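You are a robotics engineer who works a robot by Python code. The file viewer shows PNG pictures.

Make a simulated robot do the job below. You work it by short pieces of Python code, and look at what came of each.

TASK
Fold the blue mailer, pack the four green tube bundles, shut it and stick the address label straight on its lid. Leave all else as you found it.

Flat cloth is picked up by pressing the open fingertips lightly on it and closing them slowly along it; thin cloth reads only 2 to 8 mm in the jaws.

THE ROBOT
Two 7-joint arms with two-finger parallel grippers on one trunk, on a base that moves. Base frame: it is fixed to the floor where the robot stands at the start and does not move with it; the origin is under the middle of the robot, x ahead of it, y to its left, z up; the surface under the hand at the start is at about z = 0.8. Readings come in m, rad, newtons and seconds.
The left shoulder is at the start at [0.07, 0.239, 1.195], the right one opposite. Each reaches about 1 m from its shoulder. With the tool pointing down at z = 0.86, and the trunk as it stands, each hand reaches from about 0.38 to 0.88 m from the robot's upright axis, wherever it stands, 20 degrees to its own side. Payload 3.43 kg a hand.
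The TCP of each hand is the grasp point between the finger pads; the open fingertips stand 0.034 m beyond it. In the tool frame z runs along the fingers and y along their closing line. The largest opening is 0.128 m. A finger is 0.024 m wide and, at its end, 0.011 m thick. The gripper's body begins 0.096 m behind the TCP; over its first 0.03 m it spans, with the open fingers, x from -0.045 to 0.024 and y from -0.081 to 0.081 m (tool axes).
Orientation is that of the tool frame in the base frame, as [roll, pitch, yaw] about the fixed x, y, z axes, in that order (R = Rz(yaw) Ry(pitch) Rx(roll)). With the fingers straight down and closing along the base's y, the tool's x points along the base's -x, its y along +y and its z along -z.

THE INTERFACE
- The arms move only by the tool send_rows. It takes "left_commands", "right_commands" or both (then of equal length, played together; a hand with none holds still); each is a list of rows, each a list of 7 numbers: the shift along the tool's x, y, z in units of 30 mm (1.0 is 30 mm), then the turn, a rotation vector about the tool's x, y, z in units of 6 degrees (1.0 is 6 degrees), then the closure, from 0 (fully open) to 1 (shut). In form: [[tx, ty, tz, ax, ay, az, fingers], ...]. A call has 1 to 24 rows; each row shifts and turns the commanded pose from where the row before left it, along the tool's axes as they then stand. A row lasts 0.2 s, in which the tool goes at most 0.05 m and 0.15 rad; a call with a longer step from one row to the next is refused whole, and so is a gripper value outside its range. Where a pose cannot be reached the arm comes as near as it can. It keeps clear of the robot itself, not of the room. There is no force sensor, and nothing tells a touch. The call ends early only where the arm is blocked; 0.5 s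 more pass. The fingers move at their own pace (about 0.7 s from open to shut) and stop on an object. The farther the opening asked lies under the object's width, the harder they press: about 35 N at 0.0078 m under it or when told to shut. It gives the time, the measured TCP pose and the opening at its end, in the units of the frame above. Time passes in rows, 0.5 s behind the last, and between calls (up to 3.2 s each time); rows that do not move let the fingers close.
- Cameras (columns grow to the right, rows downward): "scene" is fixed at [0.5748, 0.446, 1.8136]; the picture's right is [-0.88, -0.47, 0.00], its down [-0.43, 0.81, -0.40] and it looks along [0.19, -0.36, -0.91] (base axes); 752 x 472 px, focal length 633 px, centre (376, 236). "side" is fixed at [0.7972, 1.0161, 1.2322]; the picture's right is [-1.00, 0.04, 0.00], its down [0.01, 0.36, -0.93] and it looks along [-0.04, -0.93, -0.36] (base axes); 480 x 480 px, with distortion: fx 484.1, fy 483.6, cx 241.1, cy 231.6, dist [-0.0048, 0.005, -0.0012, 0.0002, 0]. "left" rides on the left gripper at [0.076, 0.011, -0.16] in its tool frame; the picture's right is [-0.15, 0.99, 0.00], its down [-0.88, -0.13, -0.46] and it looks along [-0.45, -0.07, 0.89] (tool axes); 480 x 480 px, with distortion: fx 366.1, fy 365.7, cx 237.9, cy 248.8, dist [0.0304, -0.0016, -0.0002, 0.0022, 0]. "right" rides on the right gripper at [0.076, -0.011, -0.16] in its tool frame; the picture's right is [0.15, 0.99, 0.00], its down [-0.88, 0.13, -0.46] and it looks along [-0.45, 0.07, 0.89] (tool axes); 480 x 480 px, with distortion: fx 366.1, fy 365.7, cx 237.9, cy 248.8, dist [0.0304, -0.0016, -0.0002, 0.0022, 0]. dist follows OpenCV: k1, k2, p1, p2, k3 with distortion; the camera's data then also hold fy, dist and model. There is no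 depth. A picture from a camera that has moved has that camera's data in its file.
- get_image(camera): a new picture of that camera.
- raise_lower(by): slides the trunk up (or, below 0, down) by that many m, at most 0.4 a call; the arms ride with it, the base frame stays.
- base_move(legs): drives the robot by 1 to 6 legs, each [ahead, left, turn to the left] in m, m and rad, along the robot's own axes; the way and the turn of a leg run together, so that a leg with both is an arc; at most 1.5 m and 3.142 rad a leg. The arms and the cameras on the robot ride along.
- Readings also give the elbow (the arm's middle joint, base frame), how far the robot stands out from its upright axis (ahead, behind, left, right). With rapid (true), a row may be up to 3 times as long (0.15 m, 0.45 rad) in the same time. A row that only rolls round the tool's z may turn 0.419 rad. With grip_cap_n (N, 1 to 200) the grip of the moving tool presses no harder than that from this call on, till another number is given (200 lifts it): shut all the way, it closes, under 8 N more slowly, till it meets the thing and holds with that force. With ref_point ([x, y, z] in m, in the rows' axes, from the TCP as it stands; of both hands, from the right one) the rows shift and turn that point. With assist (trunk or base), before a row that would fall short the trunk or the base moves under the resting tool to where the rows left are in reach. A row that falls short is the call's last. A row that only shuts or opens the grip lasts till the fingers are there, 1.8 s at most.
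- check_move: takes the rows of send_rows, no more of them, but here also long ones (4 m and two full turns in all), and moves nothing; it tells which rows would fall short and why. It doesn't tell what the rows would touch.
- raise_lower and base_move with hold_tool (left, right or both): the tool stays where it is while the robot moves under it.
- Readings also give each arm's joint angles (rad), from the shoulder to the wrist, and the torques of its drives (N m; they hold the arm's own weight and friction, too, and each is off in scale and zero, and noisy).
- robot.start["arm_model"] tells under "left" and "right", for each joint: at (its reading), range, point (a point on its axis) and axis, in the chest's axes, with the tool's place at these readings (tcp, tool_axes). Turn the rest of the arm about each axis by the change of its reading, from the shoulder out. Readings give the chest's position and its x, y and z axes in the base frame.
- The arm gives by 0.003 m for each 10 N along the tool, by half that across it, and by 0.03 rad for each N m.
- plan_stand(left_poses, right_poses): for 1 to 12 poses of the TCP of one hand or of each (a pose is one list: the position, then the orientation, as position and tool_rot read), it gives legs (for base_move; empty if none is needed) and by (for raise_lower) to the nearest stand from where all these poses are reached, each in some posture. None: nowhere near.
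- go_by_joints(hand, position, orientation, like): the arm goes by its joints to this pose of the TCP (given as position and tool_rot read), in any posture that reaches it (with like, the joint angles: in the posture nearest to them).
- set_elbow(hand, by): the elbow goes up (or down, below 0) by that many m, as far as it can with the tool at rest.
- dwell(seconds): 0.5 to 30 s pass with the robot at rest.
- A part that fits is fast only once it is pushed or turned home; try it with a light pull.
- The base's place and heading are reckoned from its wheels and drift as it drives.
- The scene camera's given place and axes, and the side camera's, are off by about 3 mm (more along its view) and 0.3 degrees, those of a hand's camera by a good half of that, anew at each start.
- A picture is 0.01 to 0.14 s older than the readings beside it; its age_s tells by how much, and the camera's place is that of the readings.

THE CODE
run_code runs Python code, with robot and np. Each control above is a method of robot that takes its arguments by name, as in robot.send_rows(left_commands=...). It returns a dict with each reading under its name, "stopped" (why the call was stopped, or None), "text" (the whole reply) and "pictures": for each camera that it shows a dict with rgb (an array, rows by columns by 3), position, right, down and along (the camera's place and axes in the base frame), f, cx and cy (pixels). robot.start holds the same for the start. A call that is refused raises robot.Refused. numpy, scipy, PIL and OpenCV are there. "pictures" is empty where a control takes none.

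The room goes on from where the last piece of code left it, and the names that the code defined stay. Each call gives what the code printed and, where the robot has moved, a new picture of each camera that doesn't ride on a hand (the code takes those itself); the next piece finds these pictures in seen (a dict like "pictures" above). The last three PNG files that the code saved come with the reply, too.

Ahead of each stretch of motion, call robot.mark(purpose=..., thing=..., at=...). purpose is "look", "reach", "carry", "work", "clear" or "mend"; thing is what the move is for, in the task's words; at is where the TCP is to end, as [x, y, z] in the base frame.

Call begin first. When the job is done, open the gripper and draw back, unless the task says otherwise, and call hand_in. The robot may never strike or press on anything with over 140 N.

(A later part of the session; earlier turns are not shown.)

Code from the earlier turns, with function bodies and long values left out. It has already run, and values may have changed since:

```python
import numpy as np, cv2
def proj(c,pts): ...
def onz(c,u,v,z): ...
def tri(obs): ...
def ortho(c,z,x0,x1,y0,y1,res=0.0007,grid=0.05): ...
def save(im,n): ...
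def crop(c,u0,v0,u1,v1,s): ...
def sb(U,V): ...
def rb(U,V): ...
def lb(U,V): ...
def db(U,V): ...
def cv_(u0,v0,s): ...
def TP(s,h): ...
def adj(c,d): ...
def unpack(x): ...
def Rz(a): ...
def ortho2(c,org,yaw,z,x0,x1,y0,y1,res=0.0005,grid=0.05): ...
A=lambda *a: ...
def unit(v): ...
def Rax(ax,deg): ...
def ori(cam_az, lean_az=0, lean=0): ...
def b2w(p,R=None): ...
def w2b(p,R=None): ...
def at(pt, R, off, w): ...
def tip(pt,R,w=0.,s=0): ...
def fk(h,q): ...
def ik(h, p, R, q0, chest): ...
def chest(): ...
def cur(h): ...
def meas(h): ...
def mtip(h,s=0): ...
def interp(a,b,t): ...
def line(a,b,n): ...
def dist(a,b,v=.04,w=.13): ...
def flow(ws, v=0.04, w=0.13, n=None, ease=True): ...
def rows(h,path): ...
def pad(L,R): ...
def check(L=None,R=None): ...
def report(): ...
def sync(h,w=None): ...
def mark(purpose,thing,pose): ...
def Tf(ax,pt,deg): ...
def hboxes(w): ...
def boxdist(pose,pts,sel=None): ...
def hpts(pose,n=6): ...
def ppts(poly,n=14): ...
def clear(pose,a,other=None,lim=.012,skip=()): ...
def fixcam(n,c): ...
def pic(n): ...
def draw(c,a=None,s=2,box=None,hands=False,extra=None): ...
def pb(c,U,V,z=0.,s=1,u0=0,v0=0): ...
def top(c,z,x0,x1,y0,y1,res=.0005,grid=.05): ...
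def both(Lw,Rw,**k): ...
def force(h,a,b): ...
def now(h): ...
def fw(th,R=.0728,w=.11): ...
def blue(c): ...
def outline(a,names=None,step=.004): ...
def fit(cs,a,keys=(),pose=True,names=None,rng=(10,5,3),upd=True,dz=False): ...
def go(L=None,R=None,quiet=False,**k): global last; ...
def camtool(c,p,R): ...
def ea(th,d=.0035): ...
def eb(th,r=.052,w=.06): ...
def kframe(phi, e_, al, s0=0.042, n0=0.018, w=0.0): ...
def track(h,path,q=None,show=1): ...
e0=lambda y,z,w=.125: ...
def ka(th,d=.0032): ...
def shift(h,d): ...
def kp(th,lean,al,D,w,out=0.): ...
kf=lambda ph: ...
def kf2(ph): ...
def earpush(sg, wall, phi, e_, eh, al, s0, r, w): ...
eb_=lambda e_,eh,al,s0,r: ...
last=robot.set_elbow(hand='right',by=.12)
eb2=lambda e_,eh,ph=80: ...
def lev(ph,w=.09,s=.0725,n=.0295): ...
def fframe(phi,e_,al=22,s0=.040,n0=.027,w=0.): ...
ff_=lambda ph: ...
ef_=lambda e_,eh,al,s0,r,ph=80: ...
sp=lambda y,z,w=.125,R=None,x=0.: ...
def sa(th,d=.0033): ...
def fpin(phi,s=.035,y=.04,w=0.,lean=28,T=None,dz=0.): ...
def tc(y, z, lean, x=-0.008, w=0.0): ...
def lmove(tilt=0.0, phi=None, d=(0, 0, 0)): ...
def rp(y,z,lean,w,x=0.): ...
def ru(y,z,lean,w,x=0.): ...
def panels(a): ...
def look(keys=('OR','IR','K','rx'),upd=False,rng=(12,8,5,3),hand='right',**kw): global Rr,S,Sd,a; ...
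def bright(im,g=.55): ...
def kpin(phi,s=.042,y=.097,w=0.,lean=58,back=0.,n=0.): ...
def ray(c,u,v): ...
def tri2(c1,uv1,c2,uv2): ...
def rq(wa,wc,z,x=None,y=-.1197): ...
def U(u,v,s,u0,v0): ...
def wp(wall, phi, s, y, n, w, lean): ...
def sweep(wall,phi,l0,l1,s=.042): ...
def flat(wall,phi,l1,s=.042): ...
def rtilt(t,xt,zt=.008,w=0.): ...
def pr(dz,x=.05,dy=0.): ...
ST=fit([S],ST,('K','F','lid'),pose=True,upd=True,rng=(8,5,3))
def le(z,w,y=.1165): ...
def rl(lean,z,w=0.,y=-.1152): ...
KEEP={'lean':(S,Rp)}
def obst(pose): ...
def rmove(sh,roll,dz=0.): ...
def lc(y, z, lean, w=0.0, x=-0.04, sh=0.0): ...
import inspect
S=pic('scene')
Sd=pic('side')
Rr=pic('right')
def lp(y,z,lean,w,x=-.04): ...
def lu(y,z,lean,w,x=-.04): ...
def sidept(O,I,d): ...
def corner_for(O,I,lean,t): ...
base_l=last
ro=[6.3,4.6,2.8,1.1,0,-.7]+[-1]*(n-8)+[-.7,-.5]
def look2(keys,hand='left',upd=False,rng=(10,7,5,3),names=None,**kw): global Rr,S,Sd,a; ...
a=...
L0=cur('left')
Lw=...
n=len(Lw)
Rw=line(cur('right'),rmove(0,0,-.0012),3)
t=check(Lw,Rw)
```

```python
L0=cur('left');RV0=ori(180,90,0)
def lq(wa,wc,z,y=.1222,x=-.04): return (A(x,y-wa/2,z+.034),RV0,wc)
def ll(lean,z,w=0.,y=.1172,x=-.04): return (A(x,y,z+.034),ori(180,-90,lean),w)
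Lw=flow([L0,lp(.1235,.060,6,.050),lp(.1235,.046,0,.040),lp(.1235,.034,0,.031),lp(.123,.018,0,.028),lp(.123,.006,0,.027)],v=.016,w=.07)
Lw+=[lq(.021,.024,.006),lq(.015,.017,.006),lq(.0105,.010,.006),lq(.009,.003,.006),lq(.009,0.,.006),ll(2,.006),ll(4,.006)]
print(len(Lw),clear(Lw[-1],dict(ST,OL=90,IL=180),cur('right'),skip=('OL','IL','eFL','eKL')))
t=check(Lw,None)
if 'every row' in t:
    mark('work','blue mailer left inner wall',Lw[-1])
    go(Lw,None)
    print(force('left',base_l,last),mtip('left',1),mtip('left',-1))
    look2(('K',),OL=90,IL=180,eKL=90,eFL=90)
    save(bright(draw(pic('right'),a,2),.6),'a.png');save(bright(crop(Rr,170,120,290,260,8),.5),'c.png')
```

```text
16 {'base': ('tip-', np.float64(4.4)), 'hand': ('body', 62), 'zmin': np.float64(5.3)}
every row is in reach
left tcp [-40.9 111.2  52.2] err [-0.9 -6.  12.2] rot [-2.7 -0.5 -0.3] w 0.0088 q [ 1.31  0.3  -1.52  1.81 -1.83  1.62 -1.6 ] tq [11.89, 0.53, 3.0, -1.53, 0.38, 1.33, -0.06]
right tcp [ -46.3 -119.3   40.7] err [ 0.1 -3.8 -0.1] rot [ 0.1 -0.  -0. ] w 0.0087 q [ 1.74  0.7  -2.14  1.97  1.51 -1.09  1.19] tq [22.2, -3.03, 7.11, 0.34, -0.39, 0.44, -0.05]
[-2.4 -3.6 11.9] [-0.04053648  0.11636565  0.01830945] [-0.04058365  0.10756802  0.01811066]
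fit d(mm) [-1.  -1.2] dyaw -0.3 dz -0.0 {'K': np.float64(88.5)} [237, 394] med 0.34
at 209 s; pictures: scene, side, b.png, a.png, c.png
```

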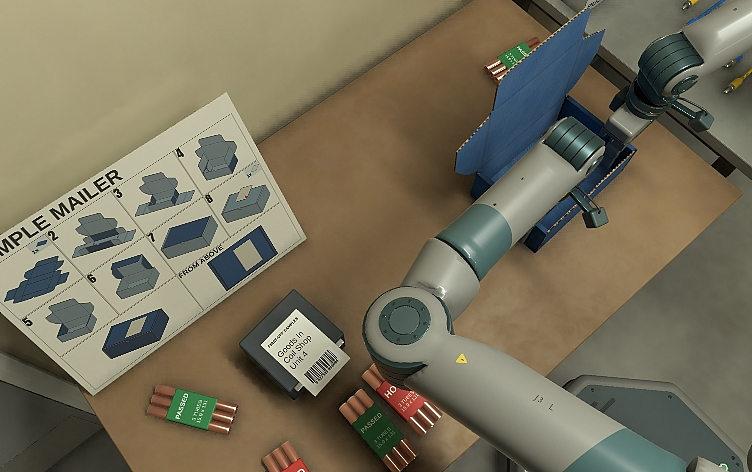

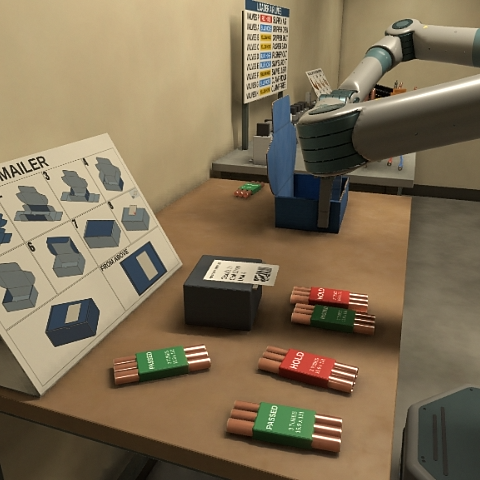

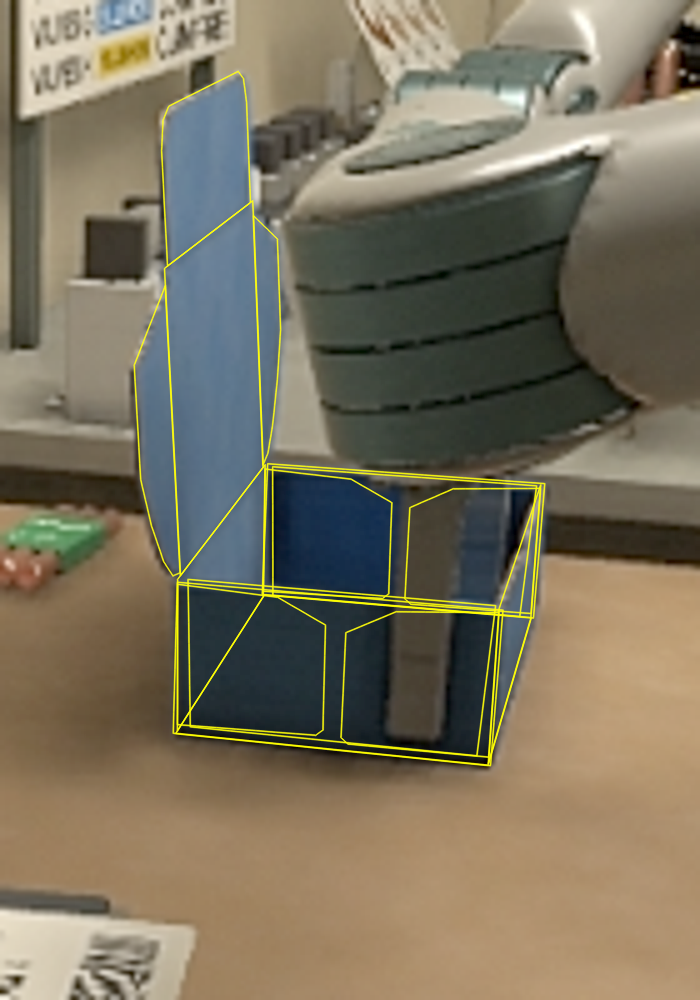

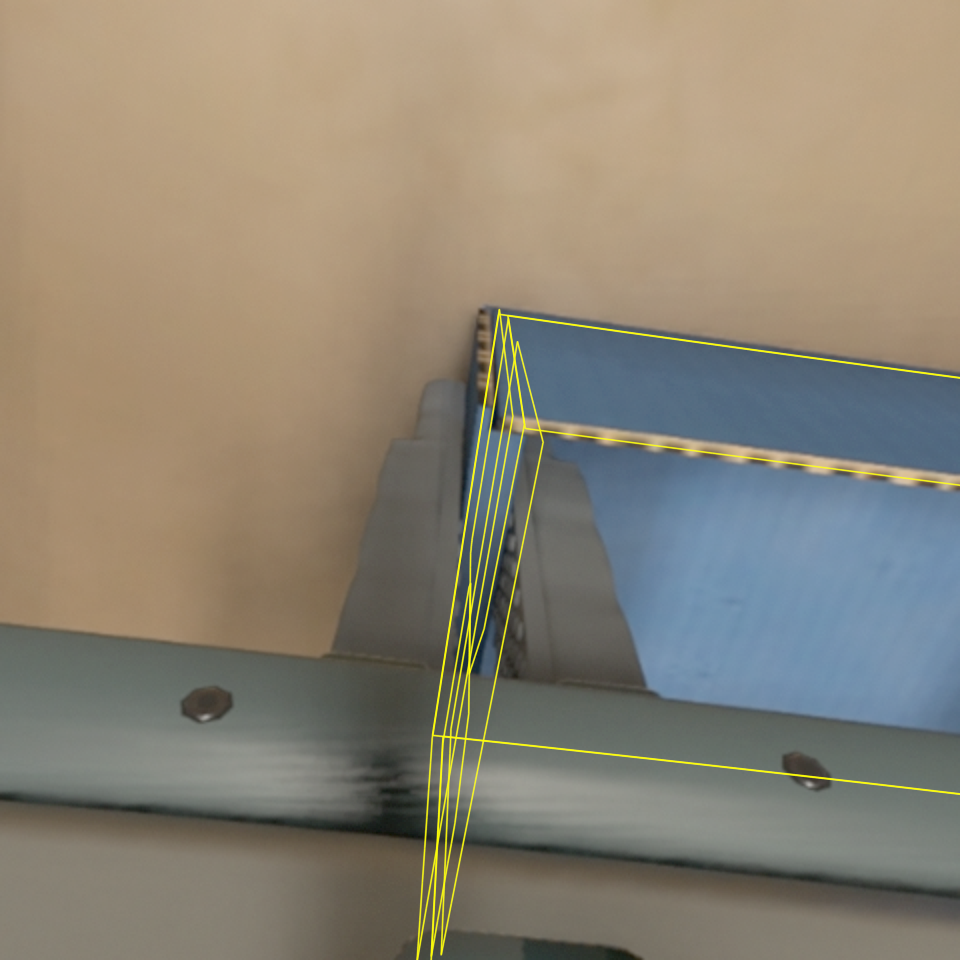

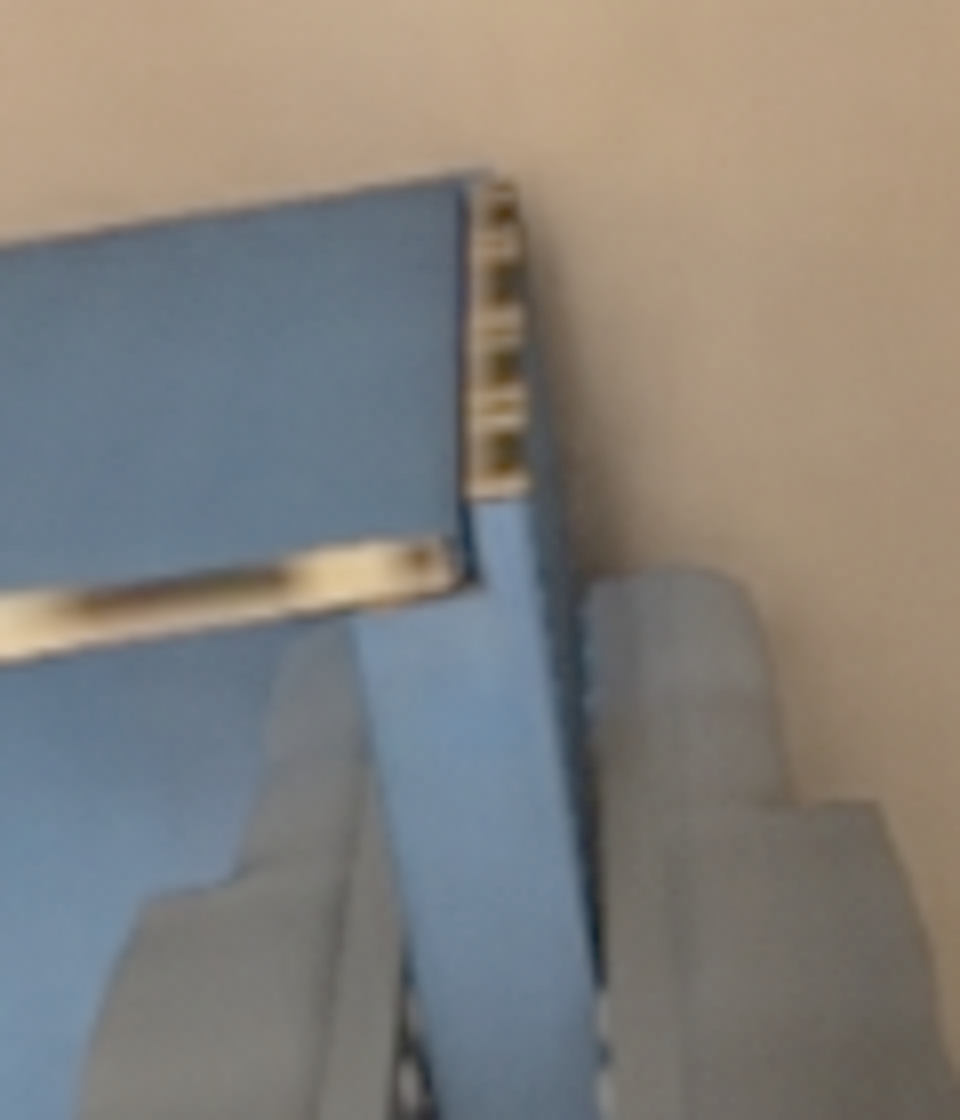

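```python
RP2=ori(180,-95,44);yl=.110
def pl(dz,x=.05,dy=0.): return at([x,yl+dy,.083+dz],RP2,[0,-.005*np.sign(RP2[1,1]),.034],0.)
R0=cur('right');print(R0[0],RP2.round(2))
def rr(z,w,y=-.1168): return tip([R0[0][0],y,z],RV0,w)
Rw=[rr(.008,.022),rr(.012,.024)]+flow([rr(.012,.024),rr(.07,.026),tip([-.04,-.108,.098],ori(180,-90,5),.02),tip([-.005,-.04,.106],ori(180,-93,26),.004),pl(.02,.038,-.075),pl(.014,.05,-.025),pl(.007,.051)],v=.035,w=.11)
for p in Rw[-9:]: print((p[0]*1000).round(),clear(p,ST,meas('left')+(.01,),lim=.008))
t=check(None,Rw+[pl(-.03)]);track('right',Rw[::2]+[pl(-.03)])
```

```text
[-0.04647073 -0.1155      0.0408    ] [[-1.   -0.02  0.06]
 [ 0.02  0.72  0.69]
 [-0.06  0.69 -0.72]]
[-30. -98. 135.] {'hand': ('body', 90), 'zmin': np.float64(97.5)}
[-20. -80. 136.] {'hand': ('body', 85), 'zmin': np.float64(98.5)}
[ -9. -61. 137.] {'hand': ('fin+', 71), 'zmin': np.float64(99.7)}
[  4. -40. 136.] {'hand': ('tip+', 52), 'zmin': np.float64(100.0)}
[ 20. -17. 134.] {'hand': ('fin+', 30), 'zmin': np.float64(99.3)}
[ 34.   9. 131.] {'hand': ('fin+', 17), 'zmin': np.float64(98.3)}
[ 44.  41. 128.] {'lid': ('body', np.float64(-0.5)), 'tuck': ('wrist', np.float64(6.0)), 'dR': ('wrist', np.float64(3.7)), 'hand': ('body', 22), 'zmin': np.float64(95.5)}
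[ 48.  75. 123.] {'lid': ('body', np.float64(-4.9)), 'tuck': ('wrist', np.float64(1.5)), 'hand': ('body', 8), 'zmin': np.float64(89.8)}
[ 49.  90. 118.] {'lid': ('body', np.float64(-5.5)), 'tuck': ('wrist', np.float64(1.3)), 'hand': ('body', 9), 'zmin': np.float64(85.1)}
every row is in reach
0 [ 1.74  0.69 -2.14  1.95  1.52 -1.1   1.18] 0.0 elbow [-0.19 -0.38  0.43]
1 [ 1.78  0.7  -2.13  1.97  1.56 -1.13  1.17] 0.0 elbow [-0.19 -0.38  0.45]
2 [ 1.86  0.76 -2.04  1.97  1.71 -1.16  1.07] 0.0 elbow [-0.22 -0.4   0.47]
3 [ 1.78  0.8  -1.96  1.91  1.81 -1.03  0.95] 0.0 elbow [-0.22 -0.41  0.45]
4 [ 1.67  0.79 -1.87  1.83  1.92 -0.9   0.82] 0.0 elbow [-0.22 -0.41  0.42]
5 [ 1.53  0.75 -1.75  1.73  2.03 -0.78  0.67] 0.0 elbow [-0.2  -0.4   0.37]
6 [ 1.51  0.61 -1.76  1.67  2.   -0.71  0.74] 0.0 elbow [-0.17 -0.35  0.37]
7 [ 1.45  0.57 -1.78  1.64  1.97 -0.65  0.73] 0.0 elbow [-0.16 -0.34  0.34]
at 209 s; pictures: scene, side
```

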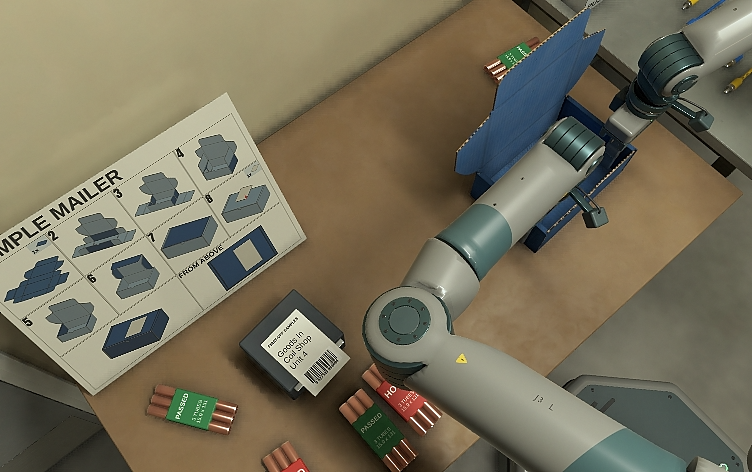

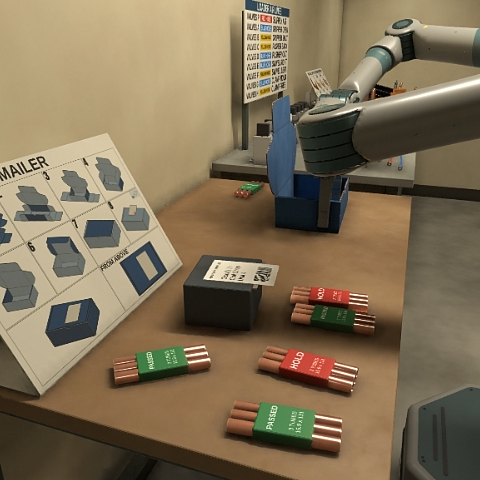

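```python
mark('reach','blue mailer left wall ridge',Rw[-1])
go(None,Rw)
R1=pic('right');L1=pic('left');S=pic('scene')
print(mtip('right'),mtip('left',-1))
save(bright(draw(R1,ST,2),.6),'a.png');save(bright(crop(R1,80,0,280,260,5),.45),'b.png');save(bright(crop(L1,170,120,290,260,8),.5),'c.png')
```

```text
left tcp [-40.8 111.2  52.2] err [-0.8 -6.  12.2] rot [-2.8 -0.5 -0.3] w 0.0087 q [ 1.3   0.3  -1.52  1.8  -1.85  1.61 -1.6 ] tq [12.36, 0.74, 2.92, -2.02, 0.11, 1.3, -0.13]
right tcp [ 49.9  86.2 117.4] err [ 1.1 -3.9 -0.5] rot [-0.  -0.3 -0. ] w 0.0 q [ 1.51  0.59 -1.78  1.68  1.97 -0.67  0.77] tq [27.56, -0.27, 10.92, 0.37, -0.08, 0.69, -0.01]
[0.05204523 0.1096824  0.09293872] [-0.04048906  0.10758177  0.01811902]
at 213 s; pictures: scene, side, a.png, b.png, c.png
```

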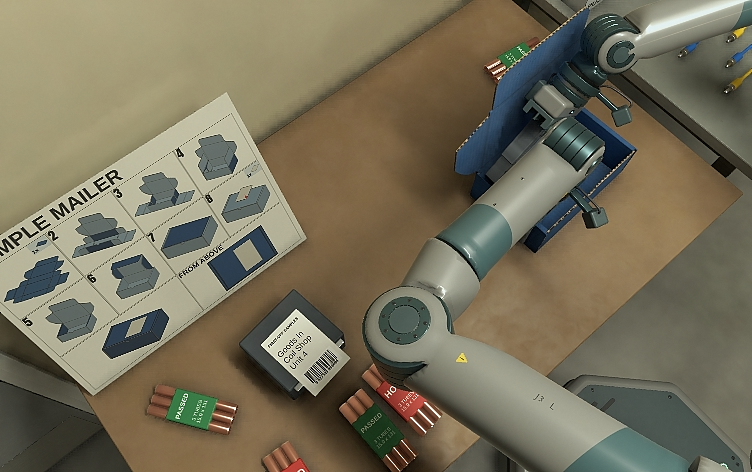

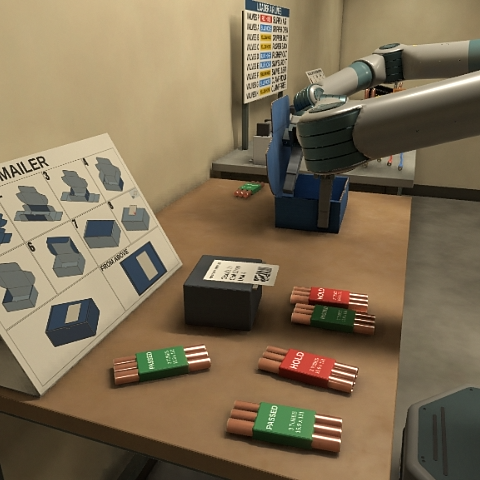

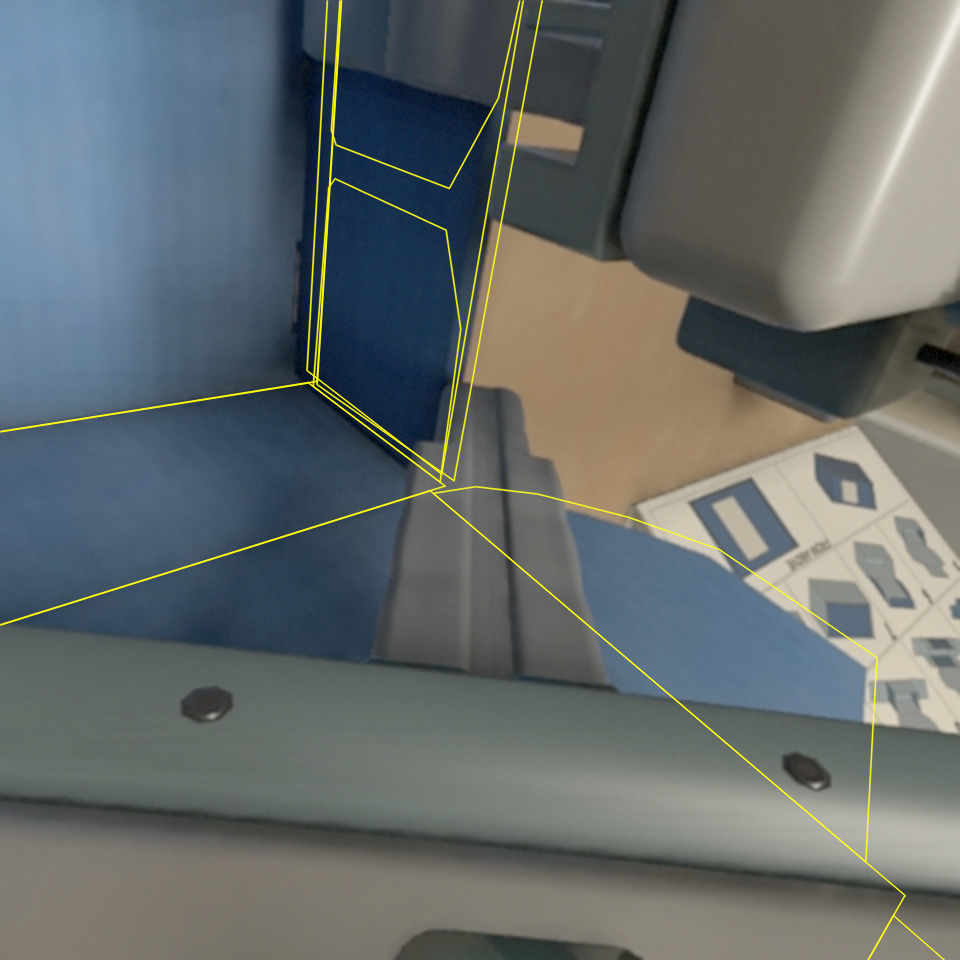

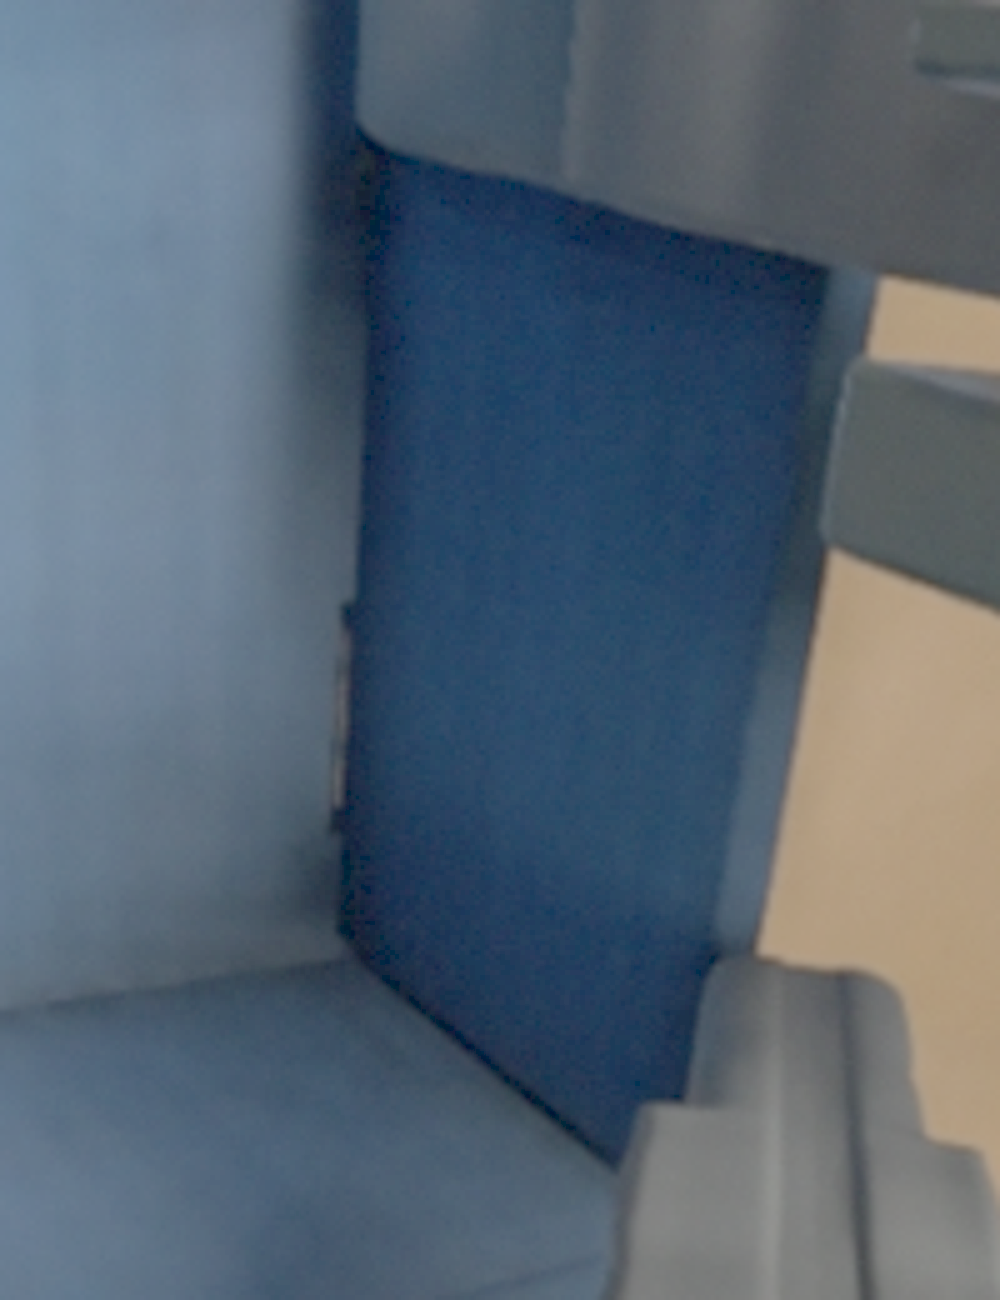

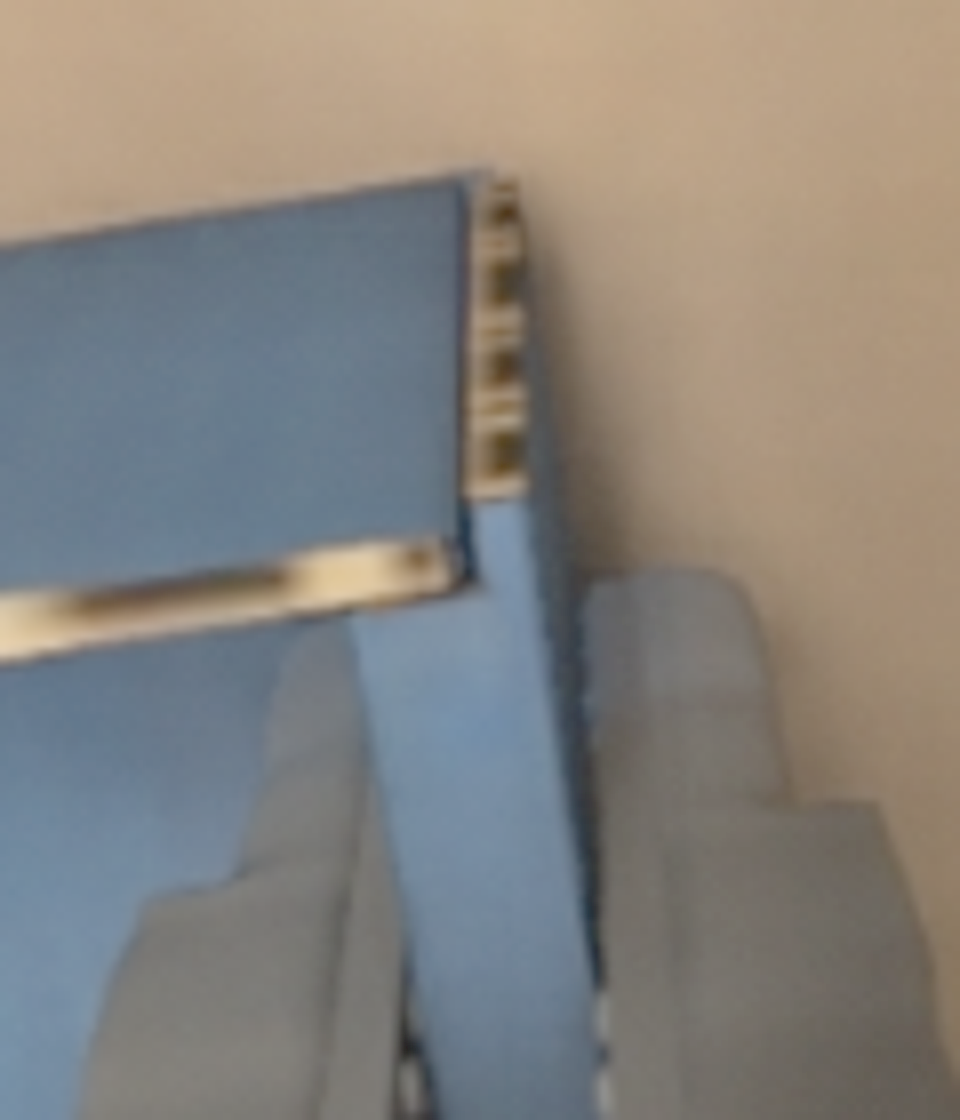

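```python
ims=[bright(crop(KEEP[k][0],290,0,370,230,5),.45)[:,::-1] for k in('p1','p2','p3')]+[bright(crop(R1,110,0,190,230,5),.45)]
save(np.hstack(ims),'a.png')
ims=[bright(crop(KEEP[k][1],210,150,290,250,6),.5)[:,::-1] for k in('p1','p3')]+[bright(crop(L1,190,150,270,250,6),.5)]
save(np.hstack(ims),'b.png')
```

```text
at 213 s; pictures: a.png, b.png
```

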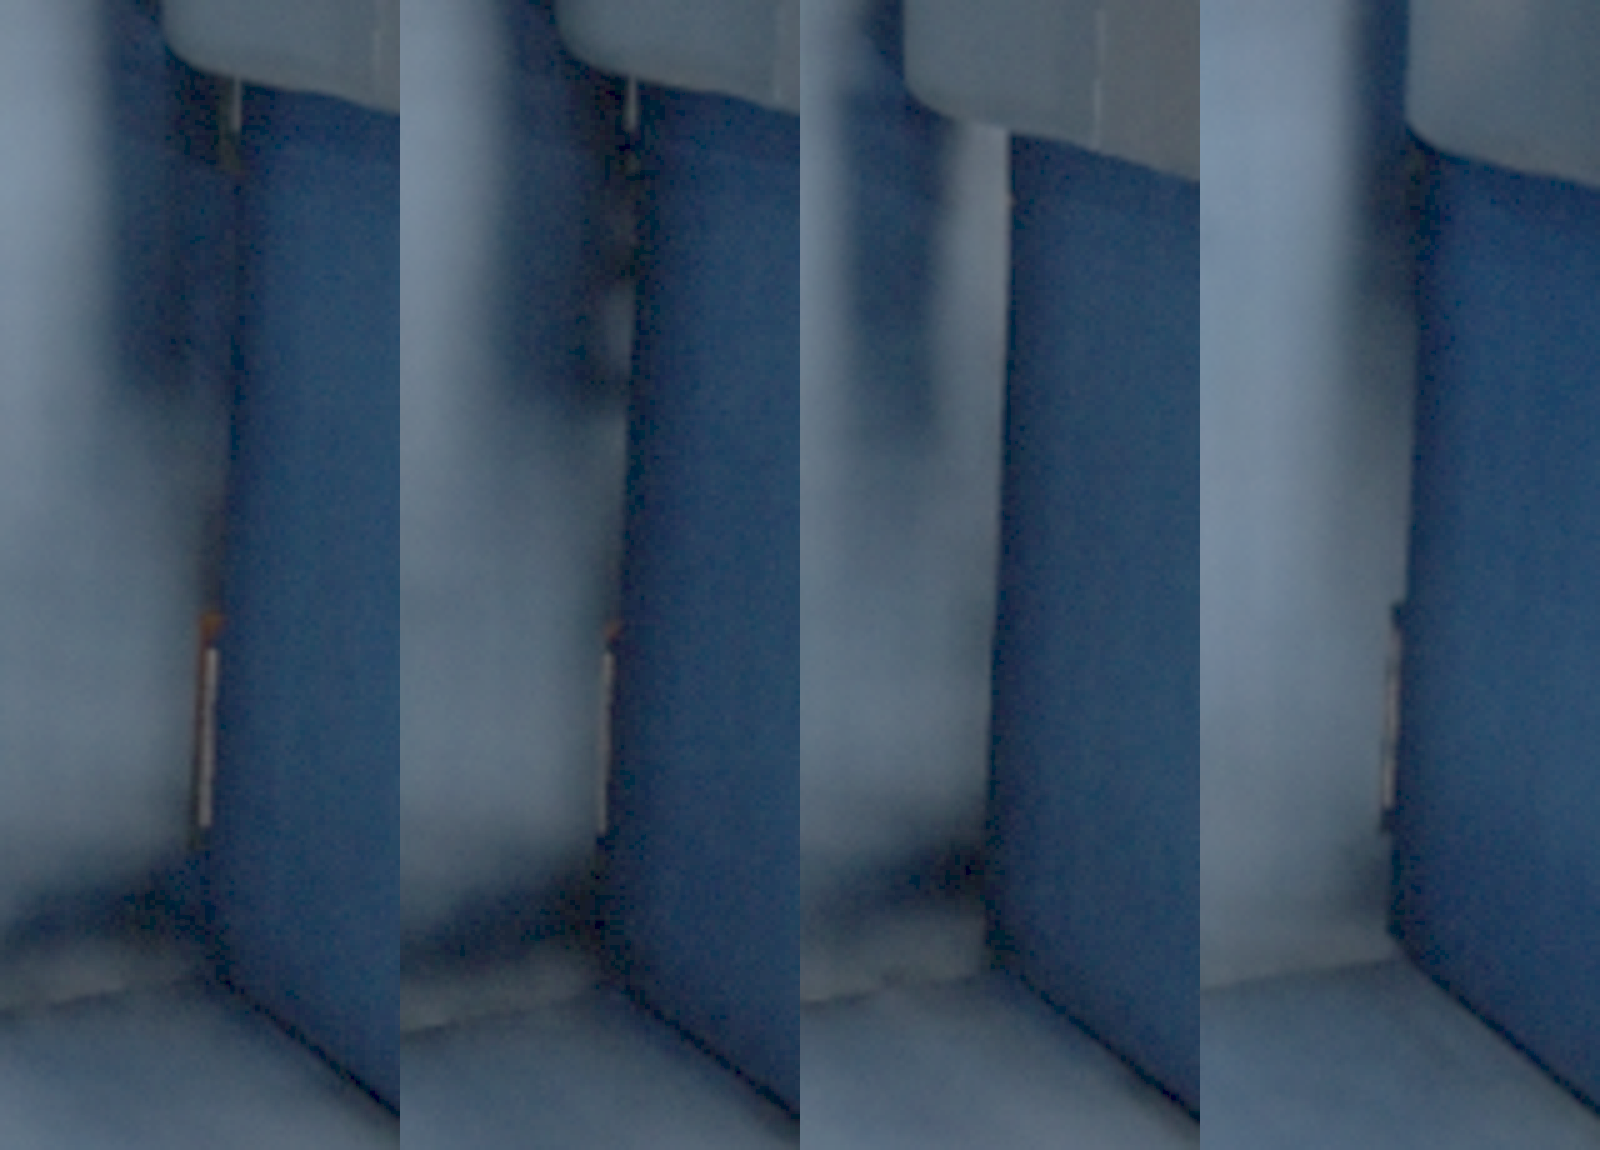

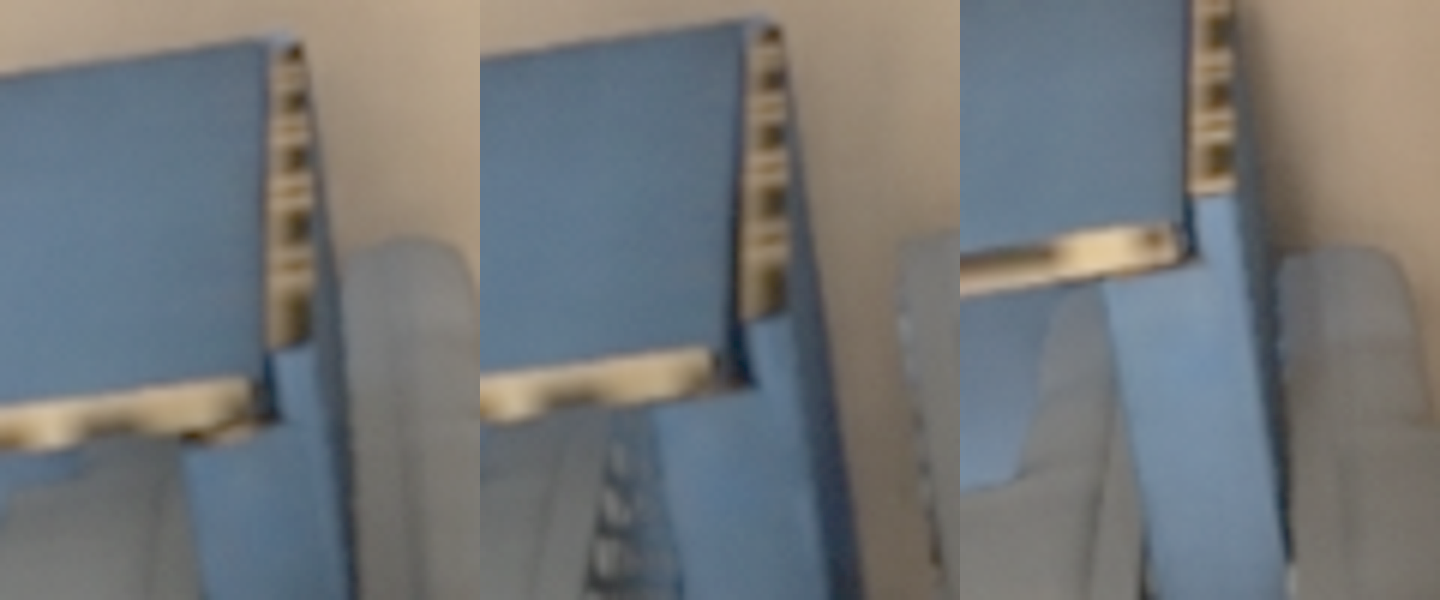

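```python
b_=last
mark('work','blue mailer left wall ridge',pl(-.003))
go([ll(3.5,.007),ll(3,.008),ll(3,.008),ll(3,.008),ll(3,.008),ll(3,.008)],[pl(d,.051) for d in(0,-.009,-.018,-.027,-.034,-.034)],grip_cap_n=14)
print(force('right',b_,last),mtip('right'),mtip('left',-1))
R2=pic('right');L2=pic('left')
go([ll(2.5,.010),ll(1.5,.013),ll(0,.016,.016,.1165),ll(0,.018,.024,.116)],[pl(-.02,.051),pl(-.005,.05),pl(.008,.049),pl(.009,.049)],grip_cap_n=200)
R3=pic('right');L3=pic('left')
save(np.hstack([bright(crop(c,110,0,190,230,5),.45) for c in(R1,R2,R3)]),'a.png')
save(np.hstack([bright(crop(c,190,130,280,250,6),.5) for c in(L1,L2,L3)]),'b.png')
```

```text
left tcp [-39.7 112.3  49.9] err [ 0.3 -4.9  7.9] rot [-1.7 -0.4 -0.3] w 0.0092 q [ 1.29  0.3  -1.53  1.78 -1.85  1.61 -1.62] tq [14.1, -1.44, 6.73, 2.28, 2.41, 1.06, -0.07]
right tcp [ 49.2  86.8 105.1] err [ 0.4 -3.3 28.2] rot [ 2.9 -0.4  0.3] w 0.0 q [ 1.44  0.6  -1.73  1.64  2.   -0.66  0.68] tq [-2.83, 1.96, -17.27, -6.68, -5.91, -4.97, -0.54]
[-9.3 -4.2 58.8] [0.05130959 0.11153912 0.0818706 ] [-0.03945498  0.1085108   0.01580559]
left tcp [-40.8 112.9  52.9] err [-0.8 -3.1  0.9] rot [-0.1 -0.1 -0.3] w 0.0237 q [ 1.3   0.32 -1.51  1.82 -1.83  1.6  -1.6 ] tq [18.5, -0.27, 13.21, 2.04, 0.36, 0.17, -0.16]
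right tcp [ 46.1  89.4 118.6] err [-0.7 -0.6 -1.3] rot [-0.1 -0.2  0.2] w 0.0 q [ 1.52  0.6  -1.78  1.7   1.96 -0.67  0.79] tq [27.36, -1.12, 9.72, 1.3, -0.08, 0.7, -0.05]
at 217 s; pictures: scene, side, a.png, b.png
```

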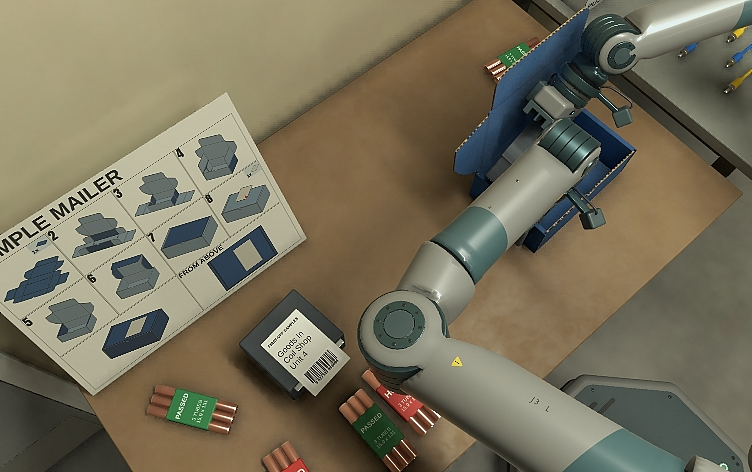

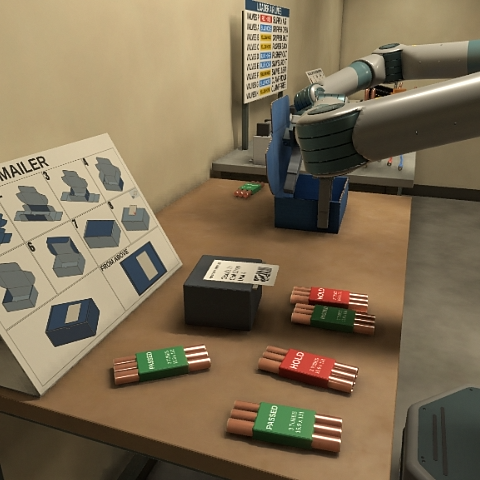

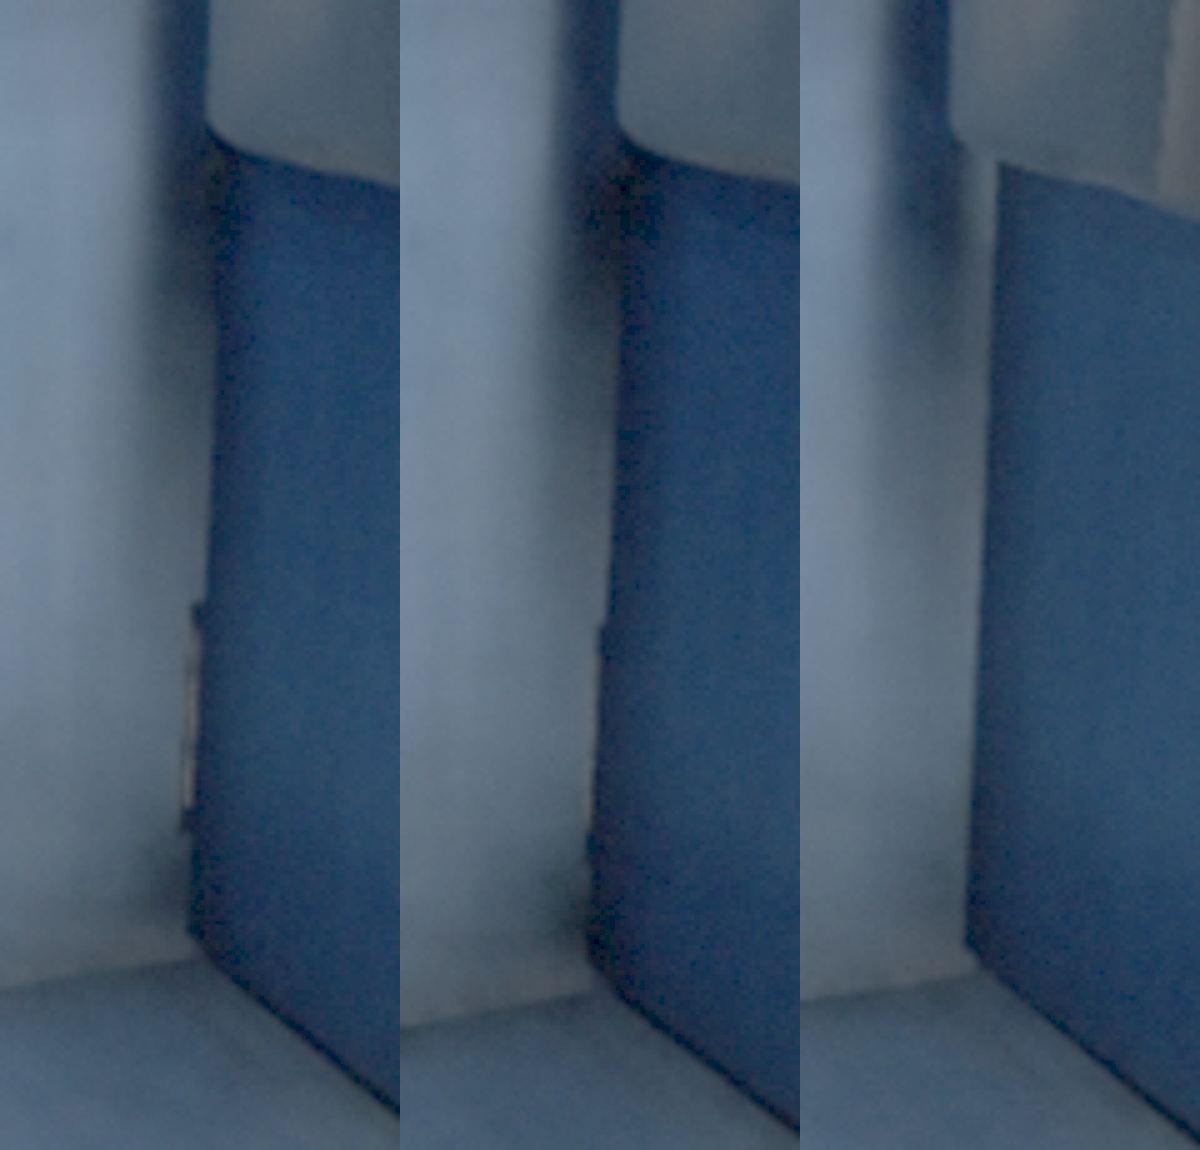

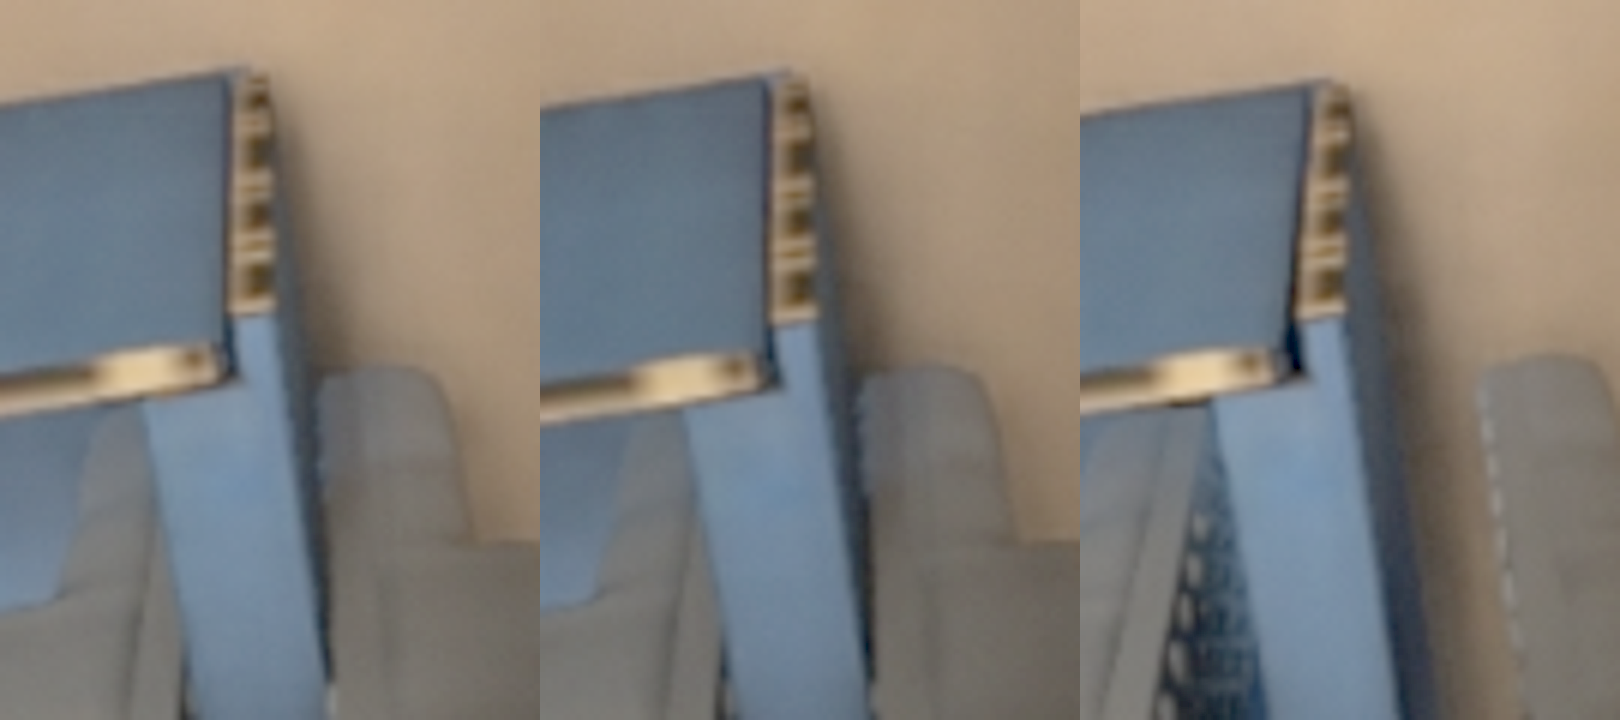

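```python
S=pic('scene');Sd=pic('side')
ST.update(OL=90,IL=180,eKL=90,eFL=90,lid=-6)
a=fit([S,Sd],ST,('K','lid'),pose=True,upd=False,rng=(6,4,3))
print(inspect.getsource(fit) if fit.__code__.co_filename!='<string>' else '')
save(top(S,.016,-.25,.2,.38,.86,.0005),'a.png')
save(top(Sd,.016,-.25,.2,.38,.86,.0005),'b.png')
save(top(S,.016,.15,.36,-.28,-.04,.00025),'c.png')
```

```text
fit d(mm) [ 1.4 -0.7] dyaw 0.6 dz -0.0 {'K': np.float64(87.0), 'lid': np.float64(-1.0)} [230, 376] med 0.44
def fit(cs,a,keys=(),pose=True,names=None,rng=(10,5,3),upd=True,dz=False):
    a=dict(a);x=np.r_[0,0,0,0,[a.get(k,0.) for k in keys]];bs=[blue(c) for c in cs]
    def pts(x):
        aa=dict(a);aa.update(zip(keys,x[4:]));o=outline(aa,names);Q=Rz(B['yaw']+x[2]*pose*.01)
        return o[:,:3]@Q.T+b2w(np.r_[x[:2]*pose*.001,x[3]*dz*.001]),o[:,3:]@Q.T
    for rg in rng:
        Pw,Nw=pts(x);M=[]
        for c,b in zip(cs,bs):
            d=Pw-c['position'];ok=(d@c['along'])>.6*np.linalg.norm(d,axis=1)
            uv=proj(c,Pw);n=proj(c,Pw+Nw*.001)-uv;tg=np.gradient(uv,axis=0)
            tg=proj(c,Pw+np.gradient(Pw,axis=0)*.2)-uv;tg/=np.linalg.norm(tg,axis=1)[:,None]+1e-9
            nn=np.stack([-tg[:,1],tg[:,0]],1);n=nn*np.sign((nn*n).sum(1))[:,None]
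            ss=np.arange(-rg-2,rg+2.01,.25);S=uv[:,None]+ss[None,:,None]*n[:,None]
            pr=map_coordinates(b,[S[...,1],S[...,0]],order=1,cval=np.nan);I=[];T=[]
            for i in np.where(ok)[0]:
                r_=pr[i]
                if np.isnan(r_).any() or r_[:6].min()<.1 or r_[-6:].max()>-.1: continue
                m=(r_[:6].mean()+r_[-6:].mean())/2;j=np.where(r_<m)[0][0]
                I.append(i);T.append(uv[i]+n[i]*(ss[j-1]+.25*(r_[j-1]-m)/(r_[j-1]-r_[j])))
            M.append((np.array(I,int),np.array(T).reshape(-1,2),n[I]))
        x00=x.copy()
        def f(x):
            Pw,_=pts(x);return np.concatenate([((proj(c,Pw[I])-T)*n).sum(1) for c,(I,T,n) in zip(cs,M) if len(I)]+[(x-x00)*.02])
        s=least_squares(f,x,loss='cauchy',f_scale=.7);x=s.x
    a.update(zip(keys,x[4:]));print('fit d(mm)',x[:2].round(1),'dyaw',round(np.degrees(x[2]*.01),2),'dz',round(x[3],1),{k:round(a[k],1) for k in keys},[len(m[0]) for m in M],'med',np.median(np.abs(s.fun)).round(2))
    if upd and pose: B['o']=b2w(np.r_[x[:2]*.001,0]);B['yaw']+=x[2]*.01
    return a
at 217 s; pictures: a.png, b.png, c.png
```

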